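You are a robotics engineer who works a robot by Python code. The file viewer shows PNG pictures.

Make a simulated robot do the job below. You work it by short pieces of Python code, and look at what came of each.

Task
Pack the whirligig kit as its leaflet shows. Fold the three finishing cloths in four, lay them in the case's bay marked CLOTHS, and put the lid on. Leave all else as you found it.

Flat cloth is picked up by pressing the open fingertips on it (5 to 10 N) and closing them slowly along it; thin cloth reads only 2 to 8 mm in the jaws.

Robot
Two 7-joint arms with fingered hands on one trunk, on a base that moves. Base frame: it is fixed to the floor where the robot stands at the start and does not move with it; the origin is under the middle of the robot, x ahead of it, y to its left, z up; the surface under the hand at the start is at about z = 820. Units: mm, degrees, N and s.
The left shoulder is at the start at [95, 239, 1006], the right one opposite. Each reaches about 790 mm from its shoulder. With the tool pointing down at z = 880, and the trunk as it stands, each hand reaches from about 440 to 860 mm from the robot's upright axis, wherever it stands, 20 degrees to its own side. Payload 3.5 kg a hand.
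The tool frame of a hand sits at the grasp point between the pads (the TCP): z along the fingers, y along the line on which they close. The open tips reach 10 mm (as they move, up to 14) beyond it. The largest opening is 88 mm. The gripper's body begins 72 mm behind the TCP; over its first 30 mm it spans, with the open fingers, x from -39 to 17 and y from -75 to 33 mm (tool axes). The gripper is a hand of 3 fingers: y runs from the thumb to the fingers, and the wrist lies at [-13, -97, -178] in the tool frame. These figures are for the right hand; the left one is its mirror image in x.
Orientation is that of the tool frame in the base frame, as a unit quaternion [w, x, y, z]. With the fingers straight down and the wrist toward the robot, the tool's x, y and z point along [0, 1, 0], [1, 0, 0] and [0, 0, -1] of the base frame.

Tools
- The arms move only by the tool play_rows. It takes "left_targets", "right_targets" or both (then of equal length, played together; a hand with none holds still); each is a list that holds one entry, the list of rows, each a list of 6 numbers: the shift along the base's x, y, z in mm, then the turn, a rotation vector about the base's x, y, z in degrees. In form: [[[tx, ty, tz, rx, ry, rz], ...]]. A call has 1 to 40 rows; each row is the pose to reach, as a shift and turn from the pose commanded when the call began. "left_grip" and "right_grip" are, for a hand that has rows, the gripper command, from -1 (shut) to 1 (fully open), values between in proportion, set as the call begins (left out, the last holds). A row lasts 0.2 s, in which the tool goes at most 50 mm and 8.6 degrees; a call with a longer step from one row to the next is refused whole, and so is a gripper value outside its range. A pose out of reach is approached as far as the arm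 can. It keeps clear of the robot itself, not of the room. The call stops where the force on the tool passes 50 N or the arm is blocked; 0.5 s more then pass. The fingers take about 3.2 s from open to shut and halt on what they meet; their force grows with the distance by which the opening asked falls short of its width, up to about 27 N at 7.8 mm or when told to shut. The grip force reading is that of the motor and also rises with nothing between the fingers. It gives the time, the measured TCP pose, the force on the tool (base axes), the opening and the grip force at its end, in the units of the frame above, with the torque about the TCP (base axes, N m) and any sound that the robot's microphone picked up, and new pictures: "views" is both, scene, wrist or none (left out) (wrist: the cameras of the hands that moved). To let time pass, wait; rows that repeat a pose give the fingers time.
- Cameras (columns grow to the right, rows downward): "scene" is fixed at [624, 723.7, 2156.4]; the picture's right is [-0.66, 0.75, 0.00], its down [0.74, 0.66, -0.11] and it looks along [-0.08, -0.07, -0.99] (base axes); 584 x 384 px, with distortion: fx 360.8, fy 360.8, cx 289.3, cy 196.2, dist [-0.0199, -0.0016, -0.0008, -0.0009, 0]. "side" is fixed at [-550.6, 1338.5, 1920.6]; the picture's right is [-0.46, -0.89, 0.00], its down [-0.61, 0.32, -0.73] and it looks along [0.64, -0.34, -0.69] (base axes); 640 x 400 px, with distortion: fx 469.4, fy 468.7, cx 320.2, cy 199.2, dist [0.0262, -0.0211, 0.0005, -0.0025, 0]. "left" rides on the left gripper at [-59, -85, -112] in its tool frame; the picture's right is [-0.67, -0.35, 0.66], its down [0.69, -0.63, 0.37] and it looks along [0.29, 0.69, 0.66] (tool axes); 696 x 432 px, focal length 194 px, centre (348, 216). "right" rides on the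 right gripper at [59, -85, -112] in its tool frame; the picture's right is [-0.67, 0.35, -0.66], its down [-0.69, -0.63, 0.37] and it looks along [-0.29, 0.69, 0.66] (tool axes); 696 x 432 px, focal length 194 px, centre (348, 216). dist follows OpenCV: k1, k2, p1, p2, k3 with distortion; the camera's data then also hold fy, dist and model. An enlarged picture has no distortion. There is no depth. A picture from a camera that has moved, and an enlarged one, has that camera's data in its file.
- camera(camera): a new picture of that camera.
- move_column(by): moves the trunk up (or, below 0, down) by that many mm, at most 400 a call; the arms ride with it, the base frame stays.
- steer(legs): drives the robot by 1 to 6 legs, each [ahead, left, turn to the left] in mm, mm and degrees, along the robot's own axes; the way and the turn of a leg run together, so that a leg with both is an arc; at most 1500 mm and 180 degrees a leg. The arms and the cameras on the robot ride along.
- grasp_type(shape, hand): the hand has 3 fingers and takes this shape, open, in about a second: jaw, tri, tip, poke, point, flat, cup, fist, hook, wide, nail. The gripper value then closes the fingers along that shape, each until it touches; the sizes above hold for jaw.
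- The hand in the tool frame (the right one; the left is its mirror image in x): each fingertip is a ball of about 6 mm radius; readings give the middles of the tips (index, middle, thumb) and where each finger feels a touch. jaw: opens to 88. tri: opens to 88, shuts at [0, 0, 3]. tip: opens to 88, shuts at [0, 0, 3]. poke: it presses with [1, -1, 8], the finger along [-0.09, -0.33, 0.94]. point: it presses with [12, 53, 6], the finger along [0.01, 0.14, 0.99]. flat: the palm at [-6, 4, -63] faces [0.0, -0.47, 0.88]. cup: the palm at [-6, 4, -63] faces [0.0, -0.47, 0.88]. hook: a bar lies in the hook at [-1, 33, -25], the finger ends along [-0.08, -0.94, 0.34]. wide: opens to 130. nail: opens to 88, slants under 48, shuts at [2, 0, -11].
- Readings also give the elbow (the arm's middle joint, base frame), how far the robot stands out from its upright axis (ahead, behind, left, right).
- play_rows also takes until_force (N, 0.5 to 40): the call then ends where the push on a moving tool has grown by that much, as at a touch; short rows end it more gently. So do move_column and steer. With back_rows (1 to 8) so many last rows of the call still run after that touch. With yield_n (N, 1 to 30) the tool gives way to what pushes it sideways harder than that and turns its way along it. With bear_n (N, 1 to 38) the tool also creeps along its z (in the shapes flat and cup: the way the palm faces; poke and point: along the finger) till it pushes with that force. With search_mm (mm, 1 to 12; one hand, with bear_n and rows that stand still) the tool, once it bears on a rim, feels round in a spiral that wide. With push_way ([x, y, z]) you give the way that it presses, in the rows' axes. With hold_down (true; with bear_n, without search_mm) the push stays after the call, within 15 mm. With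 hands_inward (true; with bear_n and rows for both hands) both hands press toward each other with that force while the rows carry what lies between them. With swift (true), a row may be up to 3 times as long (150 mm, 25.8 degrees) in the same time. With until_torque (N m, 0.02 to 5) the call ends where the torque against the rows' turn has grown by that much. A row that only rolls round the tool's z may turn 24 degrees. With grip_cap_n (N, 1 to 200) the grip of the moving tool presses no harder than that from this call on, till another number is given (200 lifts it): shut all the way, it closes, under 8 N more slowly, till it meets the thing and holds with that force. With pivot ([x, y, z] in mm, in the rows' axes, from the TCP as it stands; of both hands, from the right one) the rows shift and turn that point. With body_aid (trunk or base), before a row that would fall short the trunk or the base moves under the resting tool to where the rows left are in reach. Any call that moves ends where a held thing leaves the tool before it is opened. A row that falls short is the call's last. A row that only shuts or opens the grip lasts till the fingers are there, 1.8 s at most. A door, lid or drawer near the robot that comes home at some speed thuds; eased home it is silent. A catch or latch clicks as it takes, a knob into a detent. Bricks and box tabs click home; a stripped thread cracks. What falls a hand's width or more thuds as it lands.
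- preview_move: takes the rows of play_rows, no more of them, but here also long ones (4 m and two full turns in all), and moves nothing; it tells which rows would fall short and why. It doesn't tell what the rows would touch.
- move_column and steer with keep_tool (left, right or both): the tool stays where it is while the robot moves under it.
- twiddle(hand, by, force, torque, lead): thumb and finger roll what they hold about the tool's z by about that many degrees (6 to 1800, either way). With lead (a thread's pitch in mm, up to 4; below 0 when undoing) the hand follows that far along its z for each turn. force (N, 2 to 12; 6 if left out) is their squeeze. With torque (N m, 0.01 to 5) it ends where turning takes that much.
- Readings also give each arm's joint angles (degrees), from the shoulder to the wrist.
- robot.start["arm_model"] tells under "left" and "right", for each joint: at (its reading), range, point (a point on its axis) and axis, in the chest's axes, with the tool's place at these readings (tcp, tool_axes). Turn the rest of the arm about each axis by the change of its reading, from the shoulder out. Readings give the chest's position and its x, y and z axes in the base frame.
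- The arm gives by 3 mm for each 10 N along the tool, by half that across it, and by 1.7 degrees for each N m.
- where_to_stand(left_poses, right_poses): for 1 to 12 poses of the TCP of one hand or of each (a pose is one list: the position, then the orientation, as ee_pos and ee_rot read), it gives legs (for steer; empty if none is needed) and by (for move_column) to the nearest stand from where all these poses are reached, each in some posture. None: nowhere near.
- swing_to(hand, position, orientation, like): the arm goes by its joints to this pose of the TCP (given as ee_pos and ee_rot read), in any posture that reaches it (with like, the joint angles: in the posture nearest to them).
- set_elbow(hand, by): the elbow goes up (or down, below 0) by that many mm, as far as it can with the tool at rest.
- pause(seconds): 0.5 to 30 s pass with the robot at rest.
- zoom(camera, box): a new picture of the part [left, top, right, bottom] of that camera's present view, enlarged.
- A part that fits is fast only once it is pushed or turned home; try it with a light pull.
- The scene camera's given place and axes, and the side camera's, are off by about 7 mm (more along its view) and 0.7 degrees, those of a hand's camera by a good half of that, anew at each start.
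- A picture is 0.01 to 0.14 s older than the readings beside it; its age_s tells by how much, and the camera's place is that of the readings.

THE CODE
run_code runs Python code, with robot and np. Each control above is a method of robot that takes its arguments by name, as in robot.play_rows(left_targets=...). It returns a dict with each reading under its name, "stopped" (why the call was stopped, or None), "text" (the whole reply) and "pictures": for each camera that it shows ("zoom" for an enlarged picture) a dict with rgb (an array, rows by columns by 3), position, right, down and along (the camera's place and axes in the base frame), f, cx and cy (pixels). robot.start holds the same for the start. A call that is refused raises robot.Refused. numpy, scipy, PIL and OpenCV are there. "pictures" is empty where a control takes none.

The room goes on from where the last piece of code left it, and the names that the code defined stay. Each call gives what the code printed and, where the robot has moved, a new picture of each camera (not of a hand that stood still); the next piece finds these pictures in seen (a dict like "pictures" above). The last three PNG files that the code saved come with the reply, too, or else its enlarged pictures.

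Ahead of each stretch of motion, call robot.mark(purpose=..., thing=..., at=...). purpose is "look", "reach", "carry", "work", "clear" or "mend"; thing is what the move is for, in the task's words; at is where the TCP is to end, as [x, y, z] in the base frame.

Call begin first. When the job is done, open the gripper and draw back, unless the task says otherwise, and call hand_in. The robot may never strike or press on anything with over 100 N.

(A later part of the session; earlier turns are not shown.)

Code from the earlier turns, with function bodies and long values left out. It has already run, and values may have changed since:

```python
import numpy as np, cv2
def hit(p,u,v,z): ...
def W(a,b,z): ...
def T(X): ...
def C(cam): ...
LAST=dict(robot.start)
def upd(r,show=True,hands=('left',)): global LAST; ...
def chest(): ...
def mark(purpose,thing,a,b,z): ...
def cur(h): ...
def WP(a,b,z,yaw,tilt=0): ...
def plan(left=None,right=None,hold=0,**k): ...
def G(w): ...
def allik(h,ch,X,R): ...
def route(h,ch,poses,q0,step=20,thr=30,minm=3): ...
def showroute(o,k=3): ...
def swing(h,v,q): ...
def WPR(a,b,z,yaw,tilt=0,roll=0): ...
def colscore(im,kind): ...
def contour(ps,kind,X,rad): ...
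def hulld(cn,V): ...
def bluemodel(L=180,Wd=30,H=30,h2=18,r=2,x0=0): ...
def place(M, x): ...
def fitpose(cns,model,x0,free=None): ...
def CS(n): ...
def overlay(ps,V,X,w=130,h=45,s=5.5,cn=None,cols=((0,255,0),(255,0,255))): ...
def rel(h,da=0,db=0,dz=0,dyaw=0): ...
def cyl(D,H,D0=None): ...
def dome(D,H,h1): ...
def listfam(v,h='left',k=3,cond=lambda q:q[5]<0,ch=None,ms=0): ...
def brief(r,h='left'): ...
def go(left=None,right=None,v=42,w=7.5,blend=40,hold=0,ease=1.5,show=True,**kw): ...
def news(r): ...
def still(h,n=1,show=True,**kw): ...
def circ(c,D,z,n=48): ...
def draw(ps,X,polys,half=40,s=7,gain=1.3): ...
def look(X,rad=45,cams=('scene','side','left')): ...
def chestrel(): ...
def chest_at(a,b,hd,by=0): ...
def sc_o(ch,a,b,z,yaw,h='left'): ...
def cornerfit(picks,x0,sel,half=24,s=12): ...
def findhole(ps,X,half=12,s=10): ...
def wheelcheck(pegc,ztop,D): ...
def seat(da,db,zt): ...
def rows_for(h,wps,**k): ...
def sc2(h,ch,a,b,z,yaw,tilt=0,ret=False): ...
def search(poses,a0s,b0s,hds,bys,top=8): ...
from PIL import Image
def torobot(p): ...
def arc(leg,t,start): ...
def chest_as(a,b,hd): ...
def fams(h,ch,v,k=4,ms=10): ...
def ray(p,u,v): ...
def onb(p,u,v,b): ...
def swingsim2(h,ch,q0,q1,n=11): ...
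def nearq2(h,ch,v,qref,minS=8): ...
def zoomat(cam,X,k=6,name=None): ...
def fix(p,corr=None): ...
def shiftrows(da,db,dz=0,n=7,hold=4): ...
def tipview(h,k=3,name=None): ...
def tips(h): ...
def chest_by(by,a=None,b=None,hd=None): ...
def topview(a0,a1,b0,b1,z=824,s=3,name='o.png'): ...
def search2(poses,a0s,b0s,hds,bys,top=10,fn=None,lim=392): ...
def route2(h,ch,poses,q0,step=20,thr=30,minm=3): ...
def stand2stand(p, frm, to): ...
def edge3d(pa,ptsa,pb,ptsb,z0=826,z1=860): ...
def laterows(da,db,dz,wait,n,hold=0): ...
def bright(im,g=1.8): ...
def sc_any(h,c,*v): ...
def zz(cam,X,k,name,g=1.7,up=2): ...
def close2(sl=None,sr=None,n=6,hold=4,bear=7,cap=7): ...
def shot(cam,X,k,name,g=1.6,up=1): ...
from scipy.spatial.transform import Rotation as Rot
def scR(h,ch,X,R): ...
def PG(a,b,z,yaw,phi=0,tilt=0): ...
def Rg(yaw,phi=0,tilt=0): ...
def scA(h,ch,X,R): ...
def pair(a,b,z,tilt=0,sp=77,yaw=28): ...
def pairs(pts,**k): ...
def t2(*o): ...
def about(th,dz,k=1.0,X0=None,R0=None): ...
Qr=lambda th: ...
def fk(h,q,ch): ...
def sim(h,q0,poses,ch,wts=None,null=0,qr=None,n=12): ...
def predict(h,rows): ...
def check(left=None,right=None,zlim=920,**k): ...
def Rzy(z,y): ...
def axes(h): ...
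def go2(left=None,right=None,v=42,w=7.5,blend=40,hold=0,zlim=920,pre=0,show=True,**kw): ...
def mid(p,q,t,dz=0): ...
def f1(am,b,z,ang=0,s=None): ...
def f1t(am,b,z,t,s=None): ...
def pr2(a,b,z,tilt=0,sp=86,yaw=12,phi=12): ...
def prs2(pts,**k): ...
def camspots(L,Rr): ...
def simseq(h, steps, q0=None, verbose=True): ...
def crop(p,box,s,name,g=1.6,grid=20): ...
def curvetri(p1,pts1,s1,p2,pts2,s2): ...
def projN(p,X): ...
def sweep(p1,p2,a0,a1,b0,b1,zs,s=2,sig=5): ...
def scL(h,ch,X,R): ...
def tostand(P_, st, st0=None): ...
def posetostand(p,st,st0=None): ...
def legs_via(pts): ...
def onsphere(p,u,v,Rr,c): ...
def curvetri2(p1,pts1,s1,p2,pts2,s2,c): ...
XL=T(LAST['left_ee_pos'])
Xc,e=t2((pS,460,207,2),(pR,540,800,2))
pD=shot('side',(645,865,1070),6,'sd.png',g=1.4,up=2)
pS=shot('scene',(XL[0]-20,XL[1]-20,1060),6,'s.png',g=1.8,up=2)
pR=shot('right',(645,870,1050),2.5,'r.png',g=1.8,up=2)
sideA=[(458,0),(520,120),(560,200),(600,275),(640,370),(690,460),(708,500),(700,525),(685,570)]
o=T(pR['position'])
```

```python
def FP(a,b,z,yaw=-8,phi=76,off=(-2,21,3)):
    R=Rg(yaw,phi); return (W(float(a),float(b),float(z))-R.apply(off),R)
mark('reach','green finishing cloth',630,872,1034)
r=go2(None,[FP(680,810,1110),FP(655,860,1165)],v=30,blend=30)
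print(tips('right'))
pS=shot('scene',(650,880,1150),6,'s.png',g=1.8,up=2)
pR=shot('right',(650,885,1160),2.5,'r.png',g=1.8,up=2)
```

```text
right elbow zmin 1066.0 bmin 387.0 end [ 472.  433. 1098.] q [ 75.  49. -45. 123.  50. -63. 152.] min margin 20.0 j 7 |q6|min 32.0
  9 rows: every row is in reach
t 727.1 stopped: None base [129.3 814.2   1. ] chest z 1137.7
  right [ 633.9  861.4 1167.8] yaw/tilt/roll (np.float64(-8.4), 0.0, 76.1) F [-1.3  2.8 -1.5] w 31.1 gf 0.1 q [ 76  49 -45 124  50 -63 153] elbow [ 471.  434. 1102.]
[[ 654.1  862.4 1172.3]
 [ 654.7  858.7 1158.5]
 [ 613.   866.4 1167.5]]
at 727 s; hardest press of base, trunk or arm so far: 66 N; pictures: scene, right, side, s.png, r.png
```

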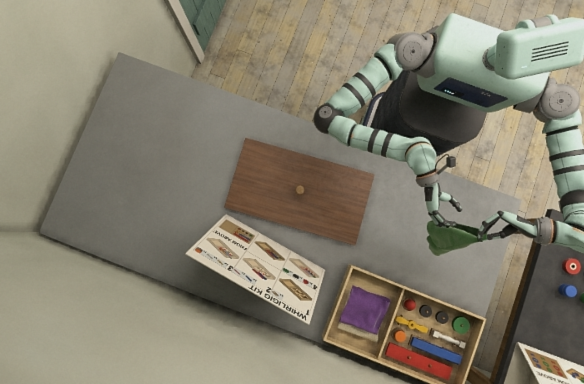

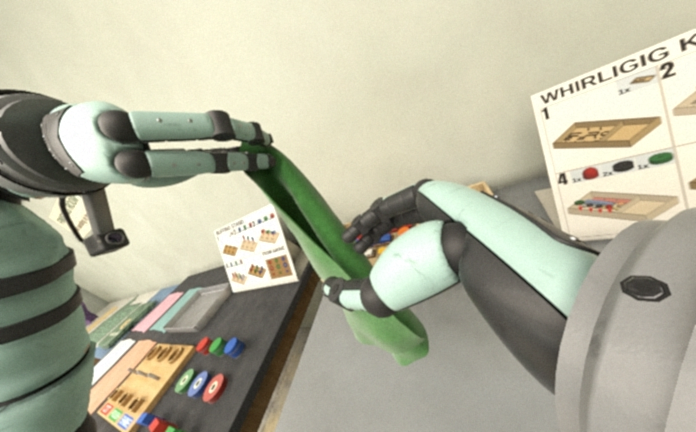

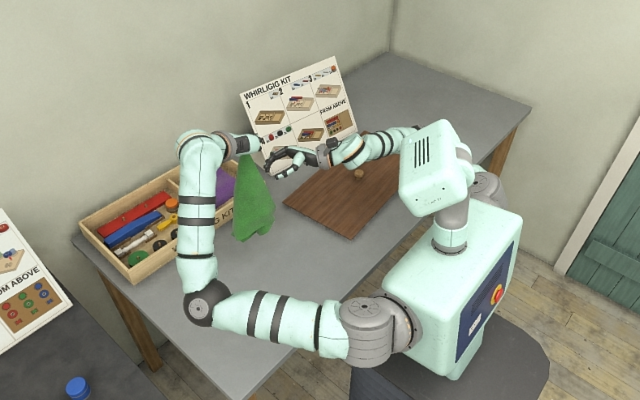

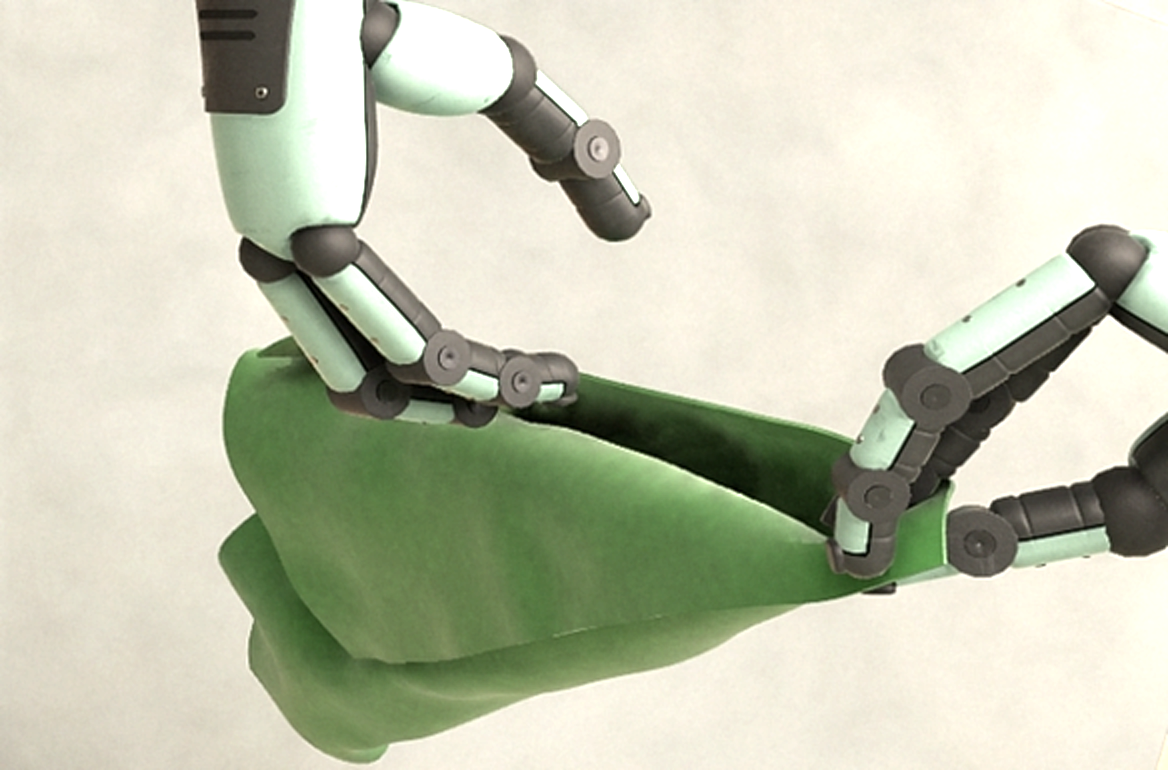

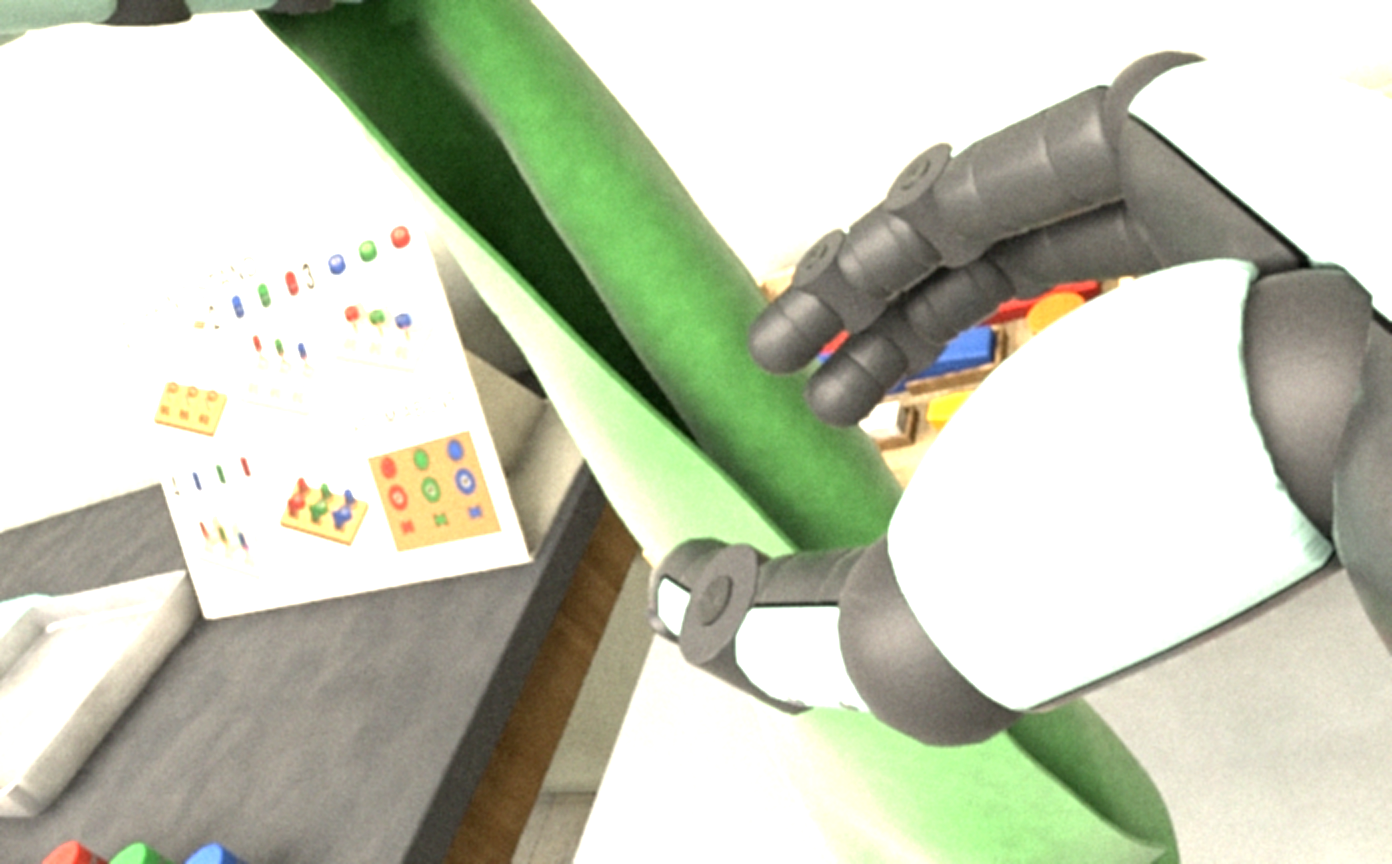

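```python
r=go2(None,[FP(658,896,1165),FP(655,892,1130),FP(650,884,1090),FP(647,877,1050),FP(646,873,1032)],v=13,blend=8)
print(tips('right'))
```

```text
right elbow zmin 1004.0 bmin 435.0 end [ 440.  438. 1004.] q [ 58.  42. -52. 123.  24. -54. 152.] min margin 18.0 j 7 |q6|min 54.0
  15 rows: every row is in reach
t 730.5 stopped: None base [129.3 814.2   1. ] chest z 1138.1
  right [ 624.7  873.8 1034.4] yaw/tilt/roll (np.float64(-7.7), -0.1, 76.0) F [-1.1  1.9 -1.6] w 31.1 gf 0.0 q [ 56  40 -50 122  26 -54 148] elbow [433. 444. 992.]
[[ 644.9  875.1 1038.8]
 [ 645.6  871.4 1025.1]
 [ 603.8  878.5 1034.2]]
at 731 s; hardest press of base, trunk or arm so far: 66 N; pictures: scene, right, side
```

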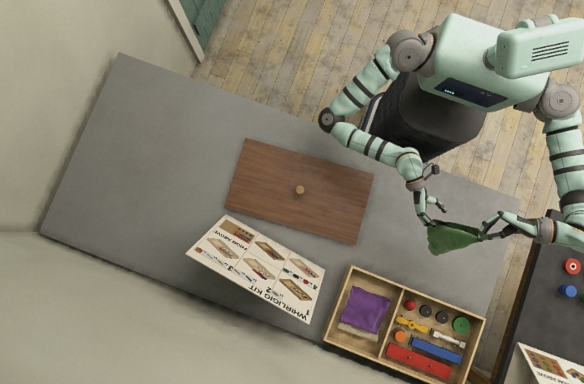

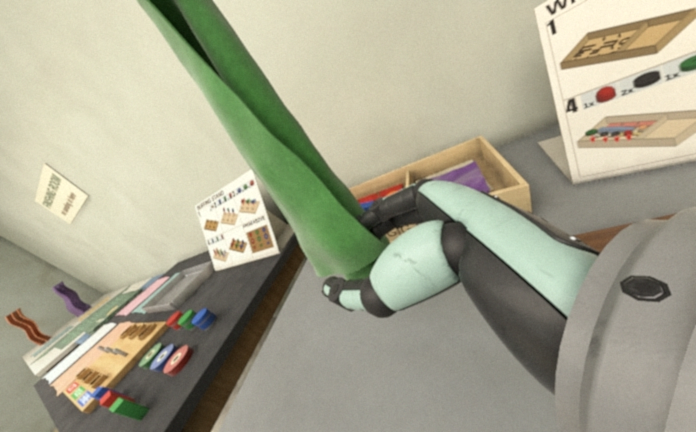

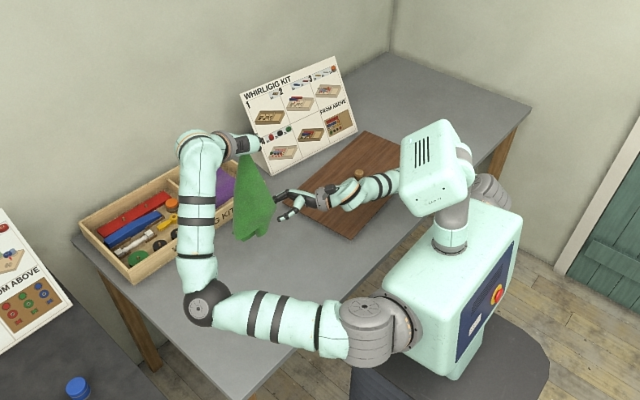

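```python
pS=shot('scene',(650,870,1060),6,'s.png',g=1.8,up=2)
pR=shot('right',(640,870,1035),3,'r.png',g=1.5,up=2)
pD=shot('side',(645,865,1050),6,'sd.png',g=1.4,up=2)
```

```text
at 731 s; hardest press of base, trunk or arm so far: 66 N; pictures: s.png, r.png, sd.png
```

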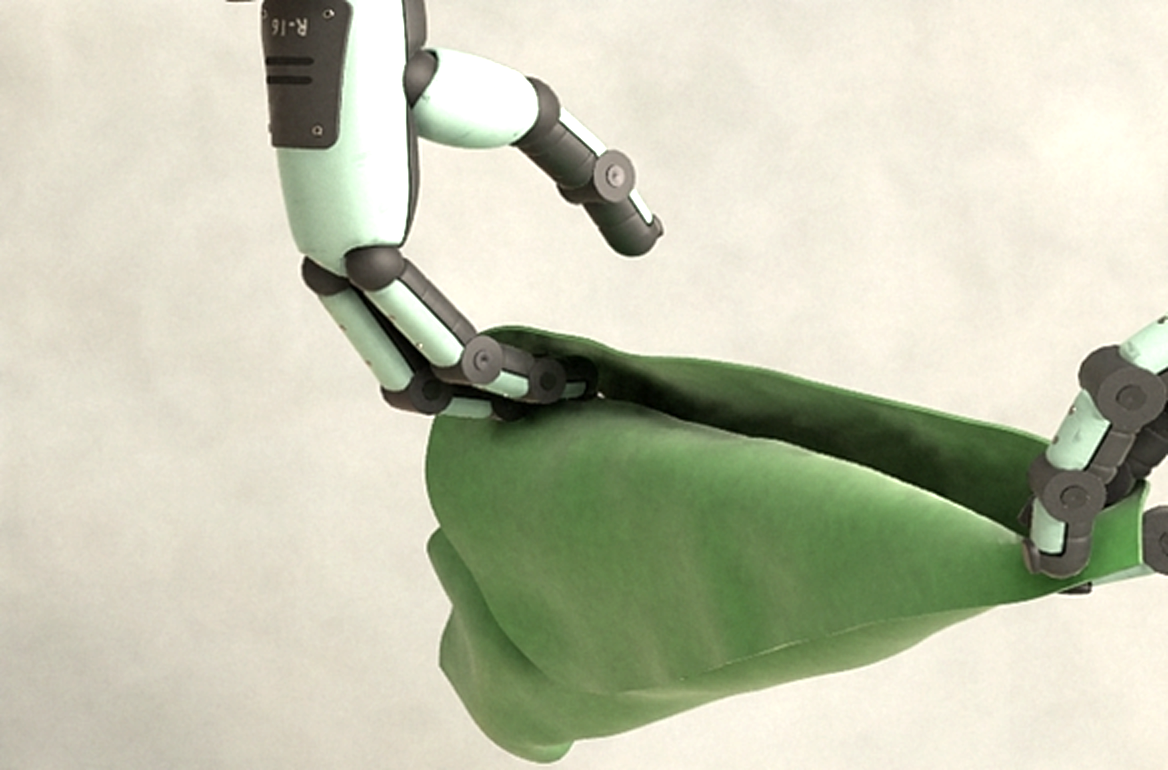

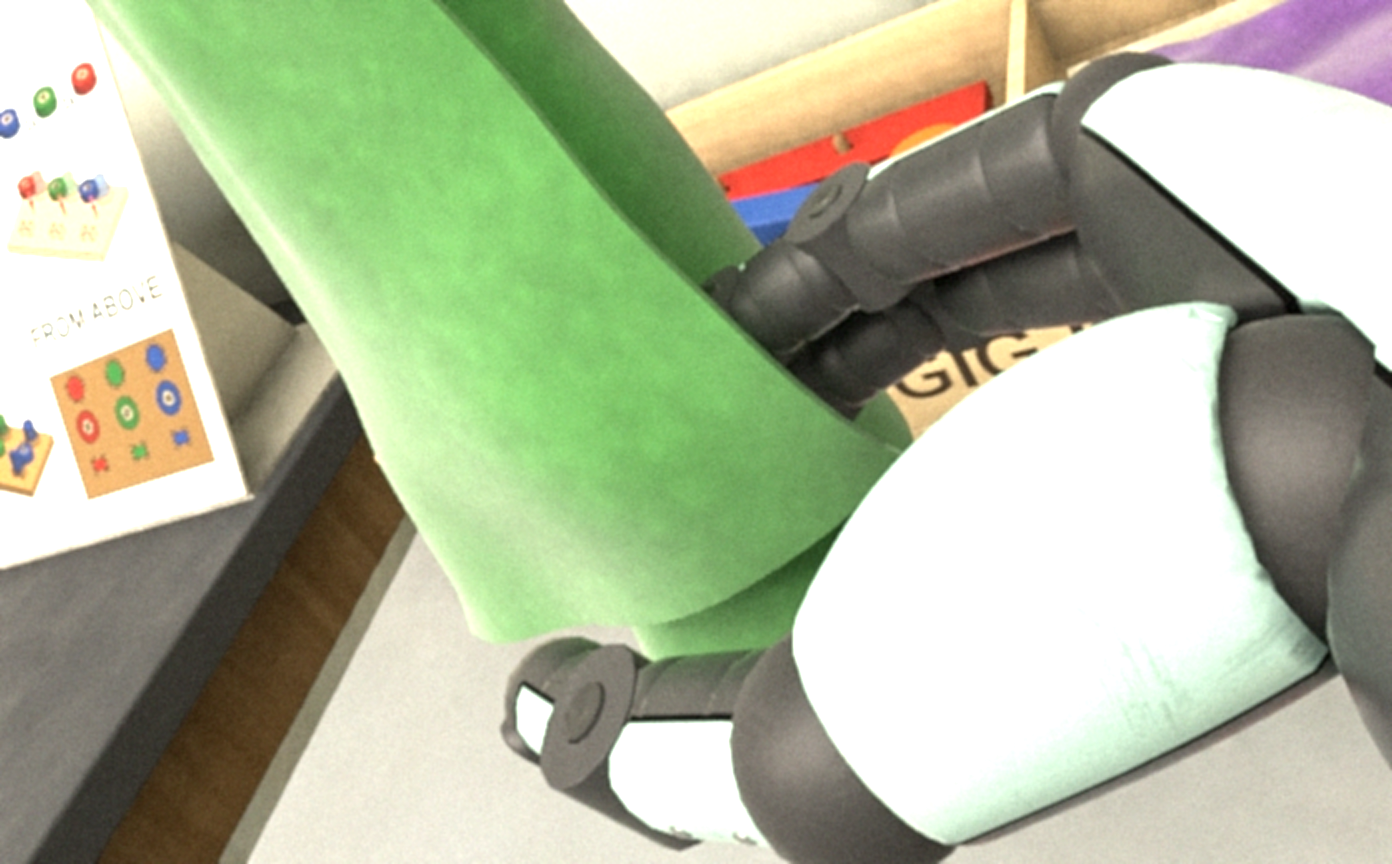

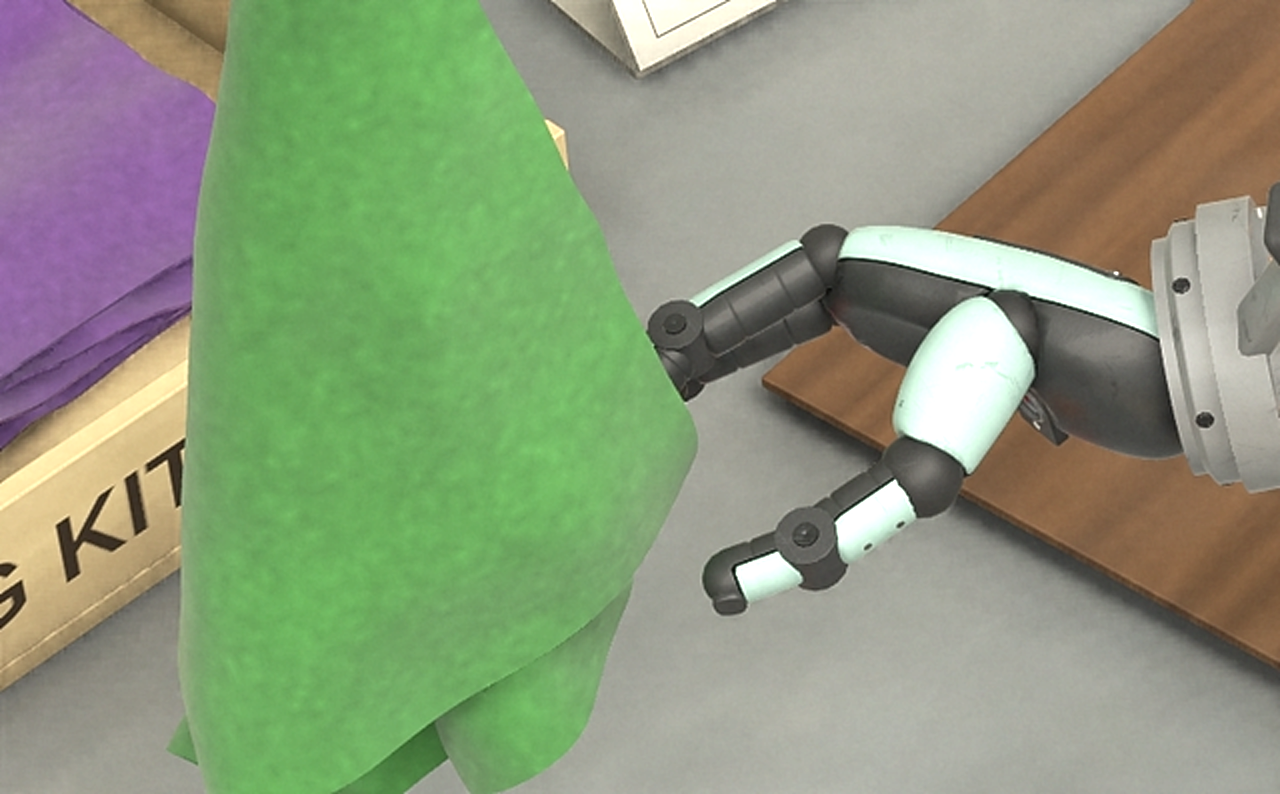

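```python
r=robot.play_rows(right_targets=shiftrows(4,0,-3,4,7),right_grip=-1,grip_cap_n=7); upd(r,True,['right']); news(r)
print(LAST['right_fingertips'])
pR=shot('right',(630,872,1032),3,'r.png',g=1.5,up=1)
pD=shot('side',(635,865,1050),6,'sd.png',g=1.4,up=1)
pS=shot('scene',(650,870,1060),6,'s.png',g=1.8,up=1)
```

```text
t 732.9 stopped: None base [129.3 814.2   1. ] chest z 1138.1
  right [ 628.8  873.6 1031.4] yaw/tilt/roll (np.float64(-7.9), -0.1, 76.0) F [-1.6  1.7 -0.7] w 0.0 gf 6.8 q [ 56  40 -50 121  25 -53 147] elbow [433. 444. 991.]
  >> {'hardest press of base, trunk or arm so far': '66 N'}
[[5.9, 2.1, 3.5], [-10.5, -1.6, 3.9], [0.6, -8.5, 2.9]]
at 735 s; hardest press of base, trunk or arm so far: 66 N; pictures: scene, right, side, r.png, sd.png, s.png
```

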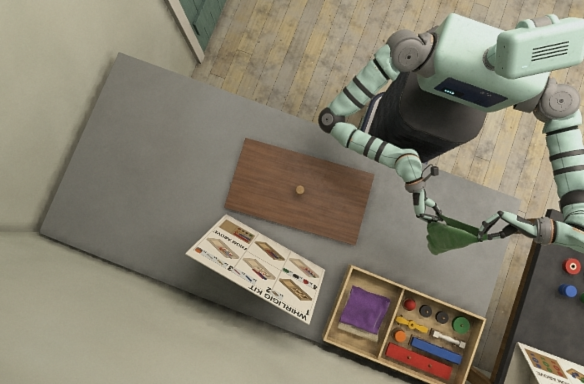

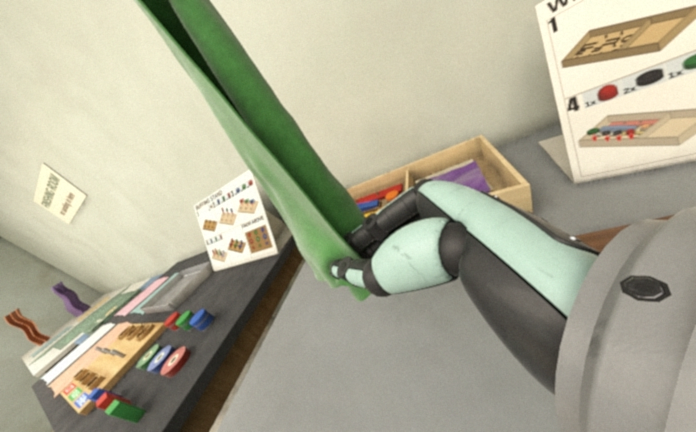

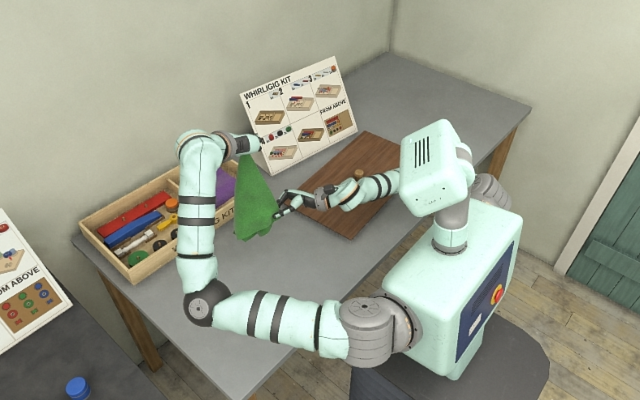

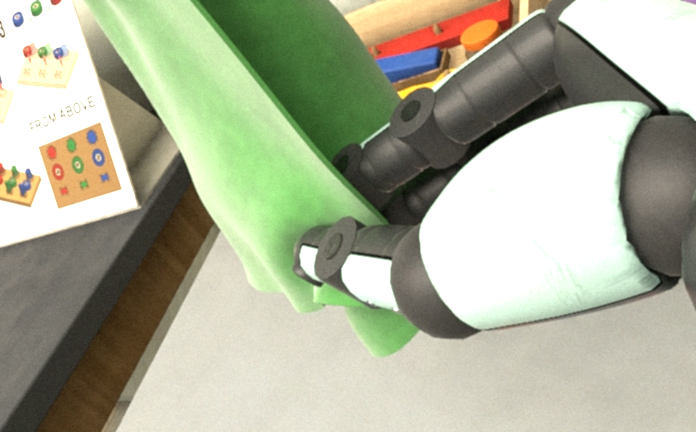

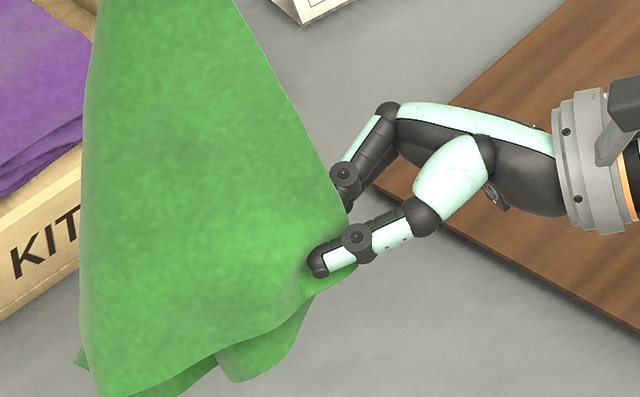

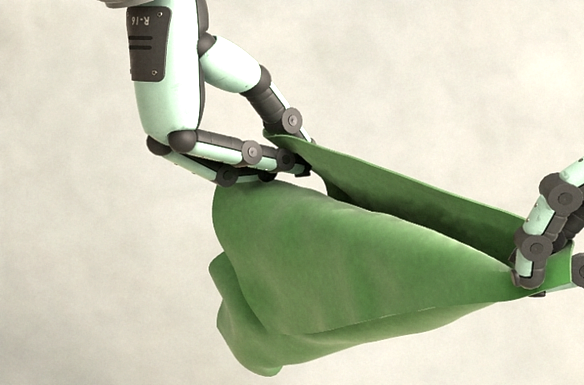

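```python
def uv(psi): p=np.radians(psi); return np.array([np.cos(p),np.sin(p)]),np.array([-np.sin(p),np.cos(p)])
def pZ(S,s,z,tilt=0,psi=45,sp=232,toe=(15,10),lat=0,phi=(0,0)):
    u,v=uv(psi); c=np.array(S)+u*s+v*lat
    return PG(*(c+v*sp/2),z,psi-toe[0],phi[0],tilt),PG(*(c-v*sp/2),z,psi+toe[1],phi[1],tilt)
def pZs(S,pts,**k):
    P_=[pZ(S,*p,**k) for p in pts]; return [p[0] for p in P_],[p[1] for p in P_]
S_=(645,900)
L0,R0=cur('left'),cur('right')
spL=[PG(640,925,1235,-85,42,0),PG(570,950,1175,-30,18,0)]
spR=[PG(640,820,1045,5,60,0),PG(650,770,1085,30,30,0)]
lay=[(-110,1125,0),(-90,1075,0),(0,1020,0),(110,975,0),(60,950,10),(-10,905,20),(-52,858,30)]
Lw,Rw=pZs(S_,lay)
for p,q in zip(Lw,Rw): print(T(p[0]).round(),T(q[0]).round())
qs={}
for h,w in (('left',spL+Lw),('right',spR+Rw)):
    qs[h]=simseq(h,[('arm',chest(),w[:3]),('arm',chest(),w[3:6]),('arm',chest(),w[6:])])
def pr3(S,z,yaw0,tilt=0,sp=85,toe=12,phi=13,lat=0,s=0):
    u,v=uv(yaw0); c=np.array(S)+v*lat+u*s
    return PG(*(c+v*sp/2),z,yaw0-toe,-phi,tilt),PG(*(c-v*sp/2),z,yaw0+toe,phi,tilt)
for st in [(130,814,1),(130,950,0),(120,1000,-15),(115,1050,-20)]:
    print(st,[scL(h,chest_by(0,*st),T(p[0]),p[1]) for h,p in zip(('left','right'),pr3(S_,833,-45))])
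```

```text
[ 485.  904. 1125.] [ 649.  740. 1125.]
[ 499.  918. 1075.] [ 663.  754. 1075.]
[ 563.  982. 1020.] [ 727.  818. 1020.]
[ 641. 1060.  975.] [805. 896. 975.]
[ 605. 1024.  950.] [769. 860. 950.]
[556. 975. 905.] [720. 811. 905.]
[526. 945. 858.] [690. 781. 858.]
  left arm zmin 1151.0 E [ 387. 1144. 1379.] q [ 142.   56.  -91.  131.  139. -113.  164.] mg 8.0 j 7 q4min 94.0
  left arm zmin 1230.0 E [ 405. 1258. 1230.] q [102.  73. -93. 119.  90. -95. 132.] mg 5.0 j 7 q4min 119.0
  left arm zmin 1181.0 E [ 502. 1003. 1181.] q [ 109.   17. -126.  128.  106. -142.  230.] mg -58.0 j 7 q4min 121.0
  right arm zmin 1006.0 E [ 446.  419. 1255.] q [108.  63. -73.  99. 125. -72.  27.] mg 23.0 j 4 q4min 98.0
  right arm zmin 1153.0 E [ 480.  717. 1153.] q [104.  -0. -66.   2. 124. -69. -18.] mg 0.0 j 4 q4min 2.0
  right arm zmin 1140.0 E [ 433.  784. 1140.] q [104. -18. -36. -73. 182. -91. -98.] mg -75.0 j 4 q4min -73.0
(130, 814, 1) [(58, array([ 56.,  41., -43.,  80., 105., -74.,   0.]), array([ 425., 1196., 1000.])), (20, array([  53.,    4.,  -51.,   93.,   49., -136.,  150.]), array([416., 617., 924.]))]
(130, 950, 0) [(57, array([ 77.,  34., -74.,  75., 106., -49.,   9.]), array([ 489., 1258., 1065.])), (23, array([  47.,   28.,  -50.,  113.,   57., -131.,  146.]), array([403., 620., 930.]))]
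(120, 1000, -15) [(70, array([ 67.,  47., -65.,  87.,  93., -51.,  25.]), array([ 530., 1288., 1052.])), (40, array([  60.,   24.,  -59.,  100.,   54., -111.,  132.]), array([353., 637., 970.]))]
(115, 1050, -20) [(71, array([ 71.,  48., -71.,  86.,  90., -46.,  31.]), array([ 555., 1297., 1067.])), (48, array([  63.,   26.,  -62.,   97.,   54., -100.,  124.]), array([323., 657., 989.]))]
at 735 s; hardest press of base, trunk or arm so far: 66 N; pictures: none, as the robot has not moved
```

```python
Lw=[PG(700,925,1238,-92,44,2),PG(735,955,1195,-55,22,6),PG(775,966,1135,-18,0,10)]
Rw=[PG(665,820,1048,-2,55,2),PG(720,765,1085,6,28,6),PG(775,738,1135,14,0,10)]
def showdist(Lw,Rw,**k):
    a=plan(Lw,Rw,ease=1.5,**k); XL,RL=cur('left'); XR,RR=cur('right'); out=[]
    for rl,rr in zip(a['left_targets'][0],a['right_targets'][0]):
        l=(XL+rl[:3],Rot.from_rotvec(np.radians(rl[3:]))*RL); r=(XR+rr[:3],Rot.from_rotvec(np.radians(rr[3:]))*RR)
        c=camspots(l,r); out.append((round(np.linalg.norm(l[0]-r[0])),round(np.linalg.norm(c[0]-c[1]))))
    print(out)
showdist(Lw,Rw,v=30,w=6.5,blend=30)
print(check(Lw,Rw,v=30,w=6.5,blend=30,ease=1.5))
```

```text
[(230, 302), (226, 297), (223, 293), (220, 288), (219, 283), (217, 277), (215, 270), (214, 264), (212, 257), (213, 250), (214, 243), (214, 235), (215, 226), (216, 216), (216, 206), (216, 196), (218, 187), (222, 180), (226, 173), (228, 171)]
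  left elbow zmin 1147.0 bmin 1197.0 end [ 462. 1199. 1189.] q [ 93.  55. -52.  84.  94. -84.  56.] min margin 32.0 j 5 |q6|min 84.0
  right elbow zmin 994.0 bmin 401.0 end [ 478.  471. 1245.] q [108.  51. -74.  83.  94. -76.  70.] min margin 23.0 j 4 |q6|min 49.0
  20 rows: every row is in reach
True
at 738 s; hardest press of base, trunk or arm so far: 66 N; pictures: scene, side
```

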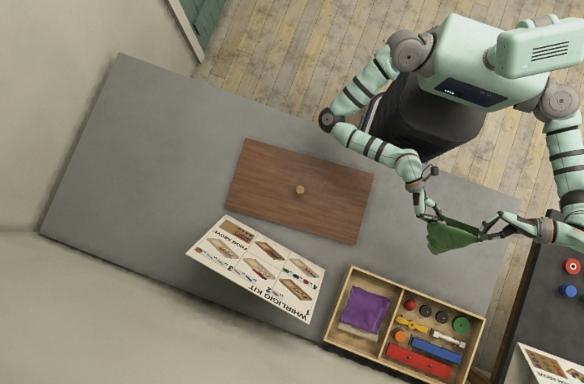

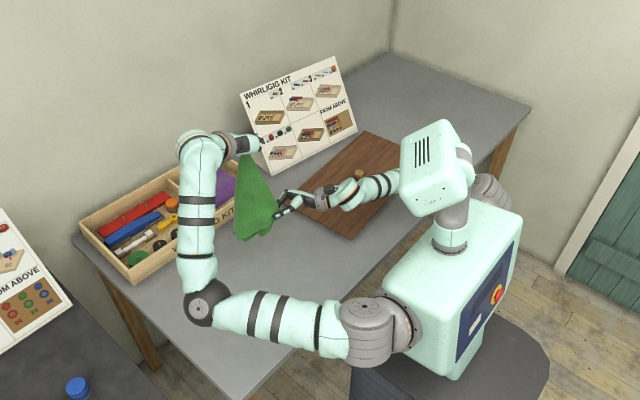

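```python
mark('work','green finishing cloth',775,966,1135)
r=go2(Lw,Rw,v=30,w=6.5,blend=30)
```

```text
left elbow zmin 1147.0 bmin 1197.0 end [ 462. 1199. 1189.] q [ 93.  55. -52.  84.  94. -84.  56.] min margin 32.0 j 5 |q6|min 84.0
  right elbow zmin 994.0 bmin 401.0 end [ 478.  471. 1245.] q [108.  51. -74.  83.  94. -76.  70.] min margin 23.0 j 4 |q6|min 49.0
  20 rows: every row is in reach
t 742.7 stopped: None base [129.3 814.2   1. ] chest z 1138.3
  left [ 774.9  965.4 1135.4] yaw/tilt/roll (np.float64(-18.0), 10.4, 0.0) F [ 0.2 -2.3 -2.7] w 0.0 gf 7.1 q [ 93  55 -52  84  93 -84  56] elbow [ 460. 1201. 1189.]
  right [ 774.9  738.1 1135.3] yaw/tilt/roll (np.float64(14.2), 9.6, 0.1) F [-0.5 -1.3 -0.4] w 0.0 gf 6.9 q [108  52 -74  83  94 -76  70] elbow [ 476.  472. 1247.]
at 743 s; hardest press of base, trunk or arm so far: 66 N; pictures: scene, right, left, side
```

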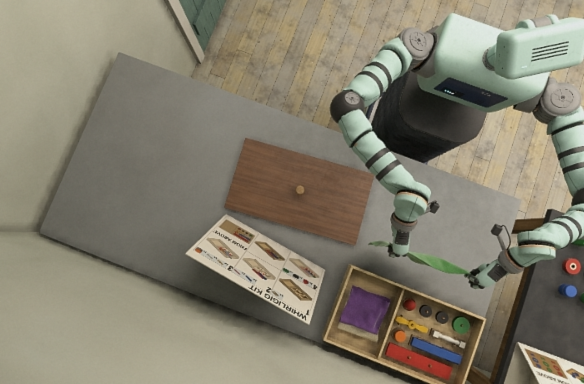

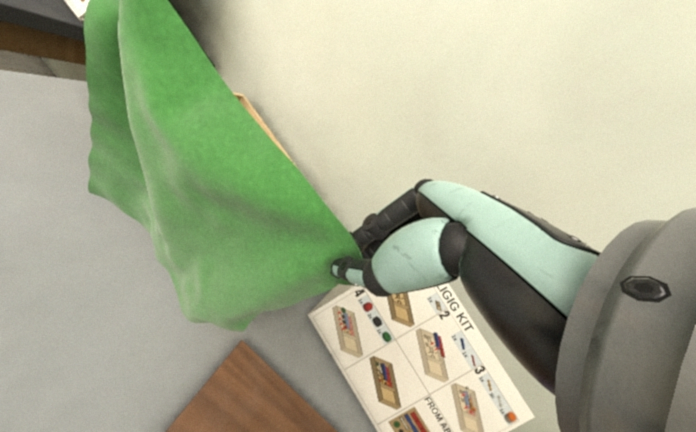

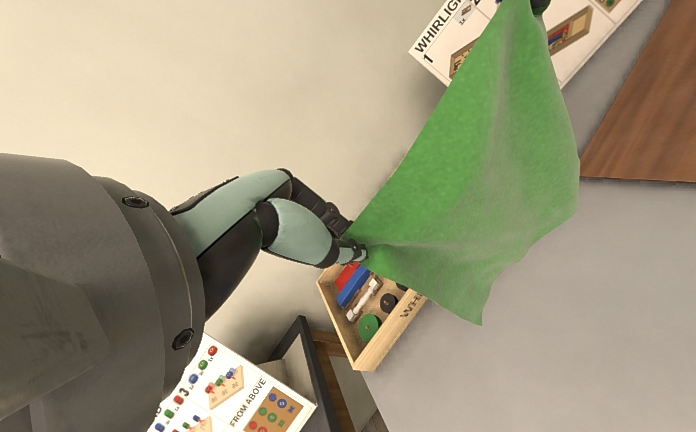

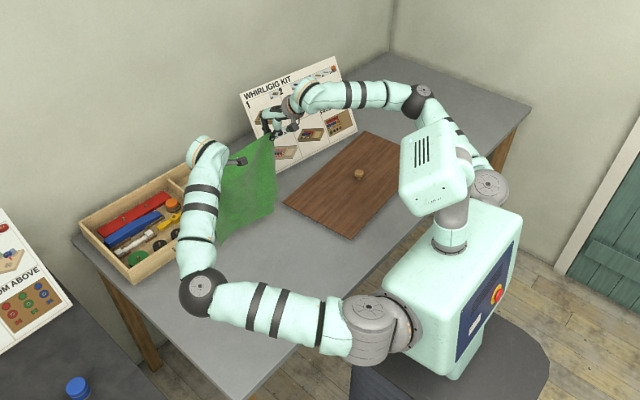

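```python
pS=shot('scene',(775,850,1010),4.5,'s.png',g=1.6,up=2)
pD=shot('side',(775,850,1000),3,'sd.png',g=1.4,up=2)
print(LAST['left_fingertips'],LAST['right_fingertips'])
```

```text
[[-6.2, 0.5, 3.9], [9.0, -1.1, 4.2], [0.2, -6.9, 3.0]] [[5.5, 1.5, 4.2], [-9.9, -0.5, 2.8], [0.9, -6.4, 3.6]]
at 746 s; hardest press of base, trunk or arm so far: 66 N; pictures: s.png, sd.png
```

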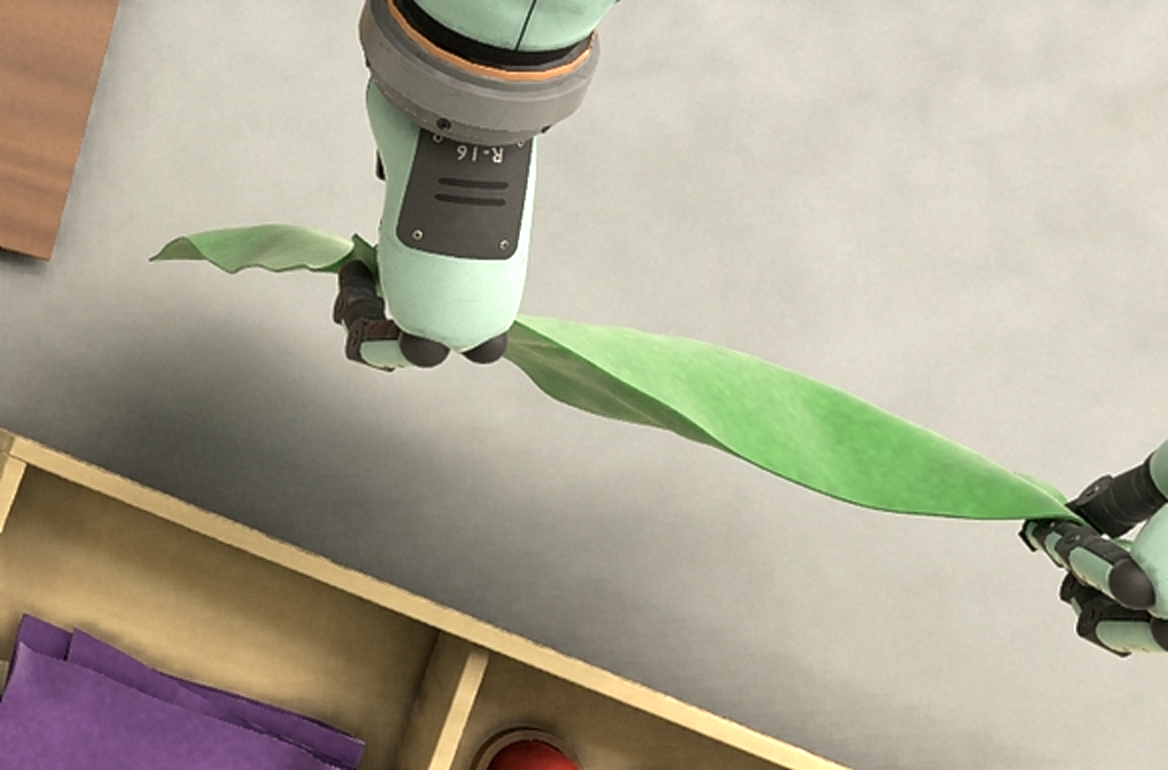

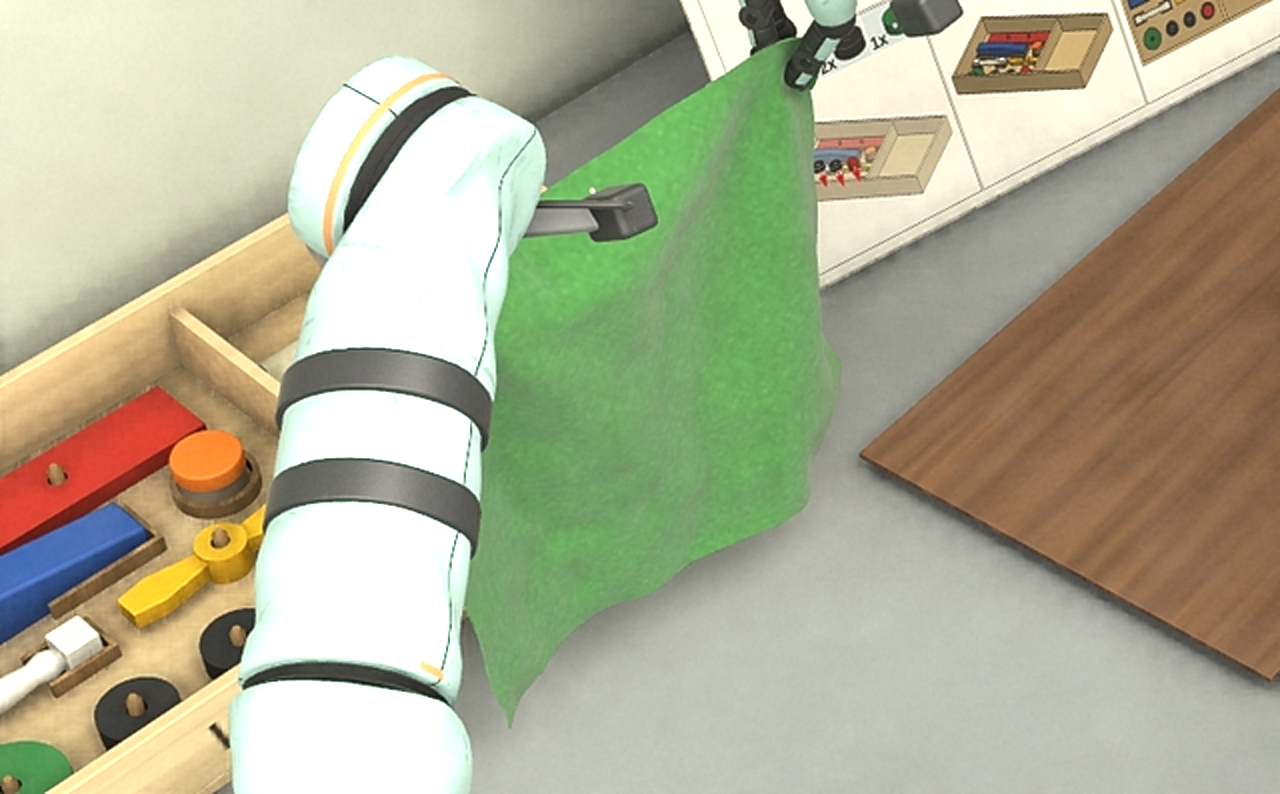

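```python
pl=fix(C('left')); prr=fix(C('right')); pD=shot('side',(775,850,1000),3,'sd.png',g=1.4,up=2)
print('C4',t2((pl,481,323,1),(pD,510,727,2)),t2((prr,90,190,1),(pl,481,323,1)))
print('C3',t2((pS,150,260,2),(prr,243,330,1)))
Image.fromarray(pl['rgb']).save('l.png'); Image.fromarray(prr['rgb']).save('r.png')
```

```text
C4 (array([759.1, 968.9, 873.3]), [3.5, 3.5]) (array([758. , 970.2, 885.6]), [0.2, 0.2])
C3 (array([782.1, 712.3, 901.4]), [2.7, 2.7])
at 747 s; hardest press of base, trunk or arm so far: 66 N; pictures: sd.png, l.png, r.png
```

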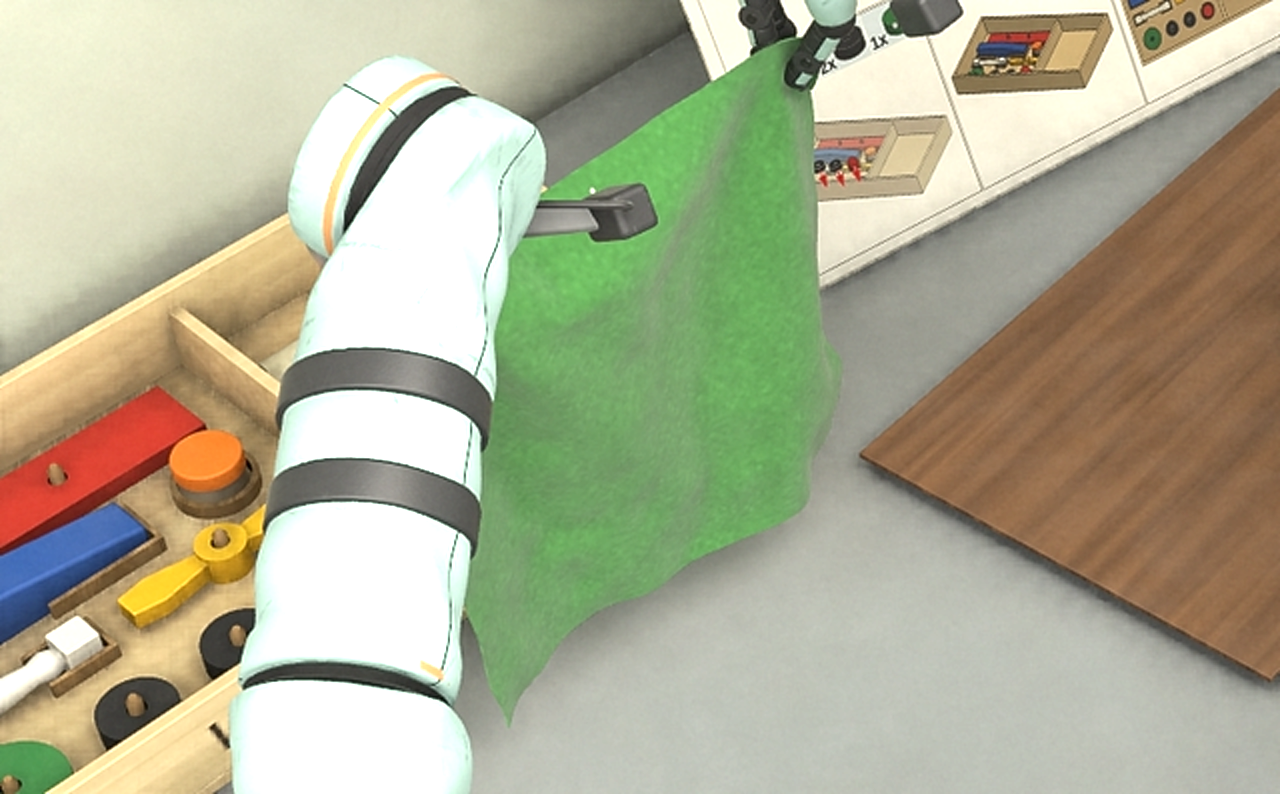

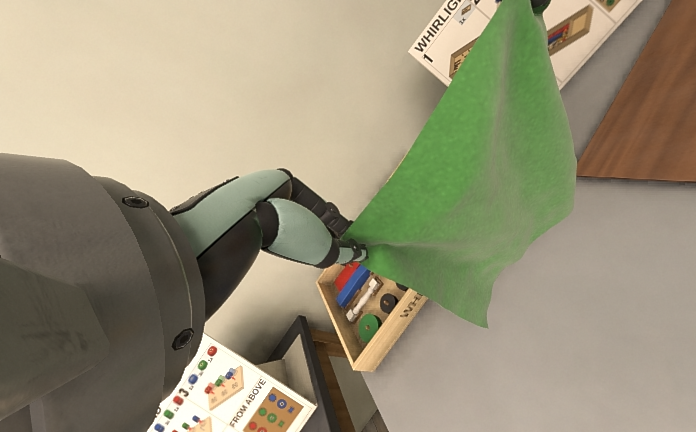

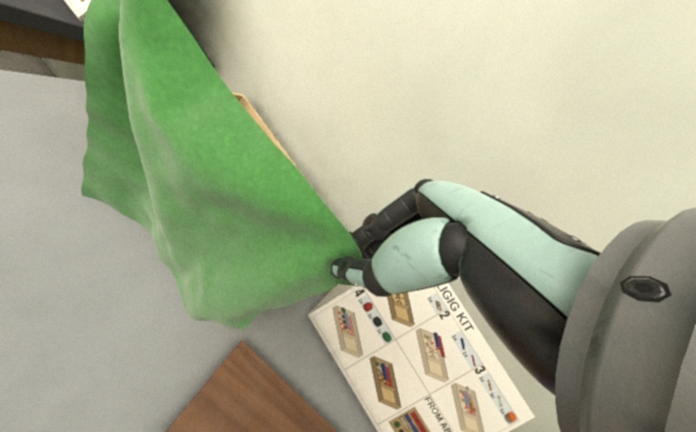

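```python
def side2(a,z,tilt,bc=852,sp=234,toe=15): return WP(a,bc+sp/2,z,-toe,tilt),WP(a,bc-sp/2,z,toe,tilt)
pts=[(803,1092,12),(775,1066,12),(715,1035,12),(600,945,16),(530,878,22),(503,850,25)]
Lw=[side2(*p)[0] for p in pts]; Rw=[side2(*p)[1] for p in pts]
mark('work','green finishing cloth',503,969,850)
r=go2(Lw,Rw,v=26,blend=25)
topview(400,900,650,1050,s=2,name='o.png')
pD=shot('side',(620,850,830),3.5,'sd.png',g=1.4,up=2)
```

```text
left elbow zmin 1007.0 bmin 1196.0 end [ 302. 1303. 1007.] q [ 34.  65. -68. 147.   6. -85. 107.] min margin -3.0 j 4 |q6|min 77.0
  right elbow zmin 1029.0 bmin 403.0 end [ 436.  412. 1029.] q [  64.   50.  -97.  143.   22. -115.  139.] min margin 1.0 j 4 |q6|min 69.0
  19 rows: every row is in reach
NOT RUN
at 747 s; hardest press of base, trunk or arm so far: 66 N; pictures: scene, side, o.png, sd.png
```

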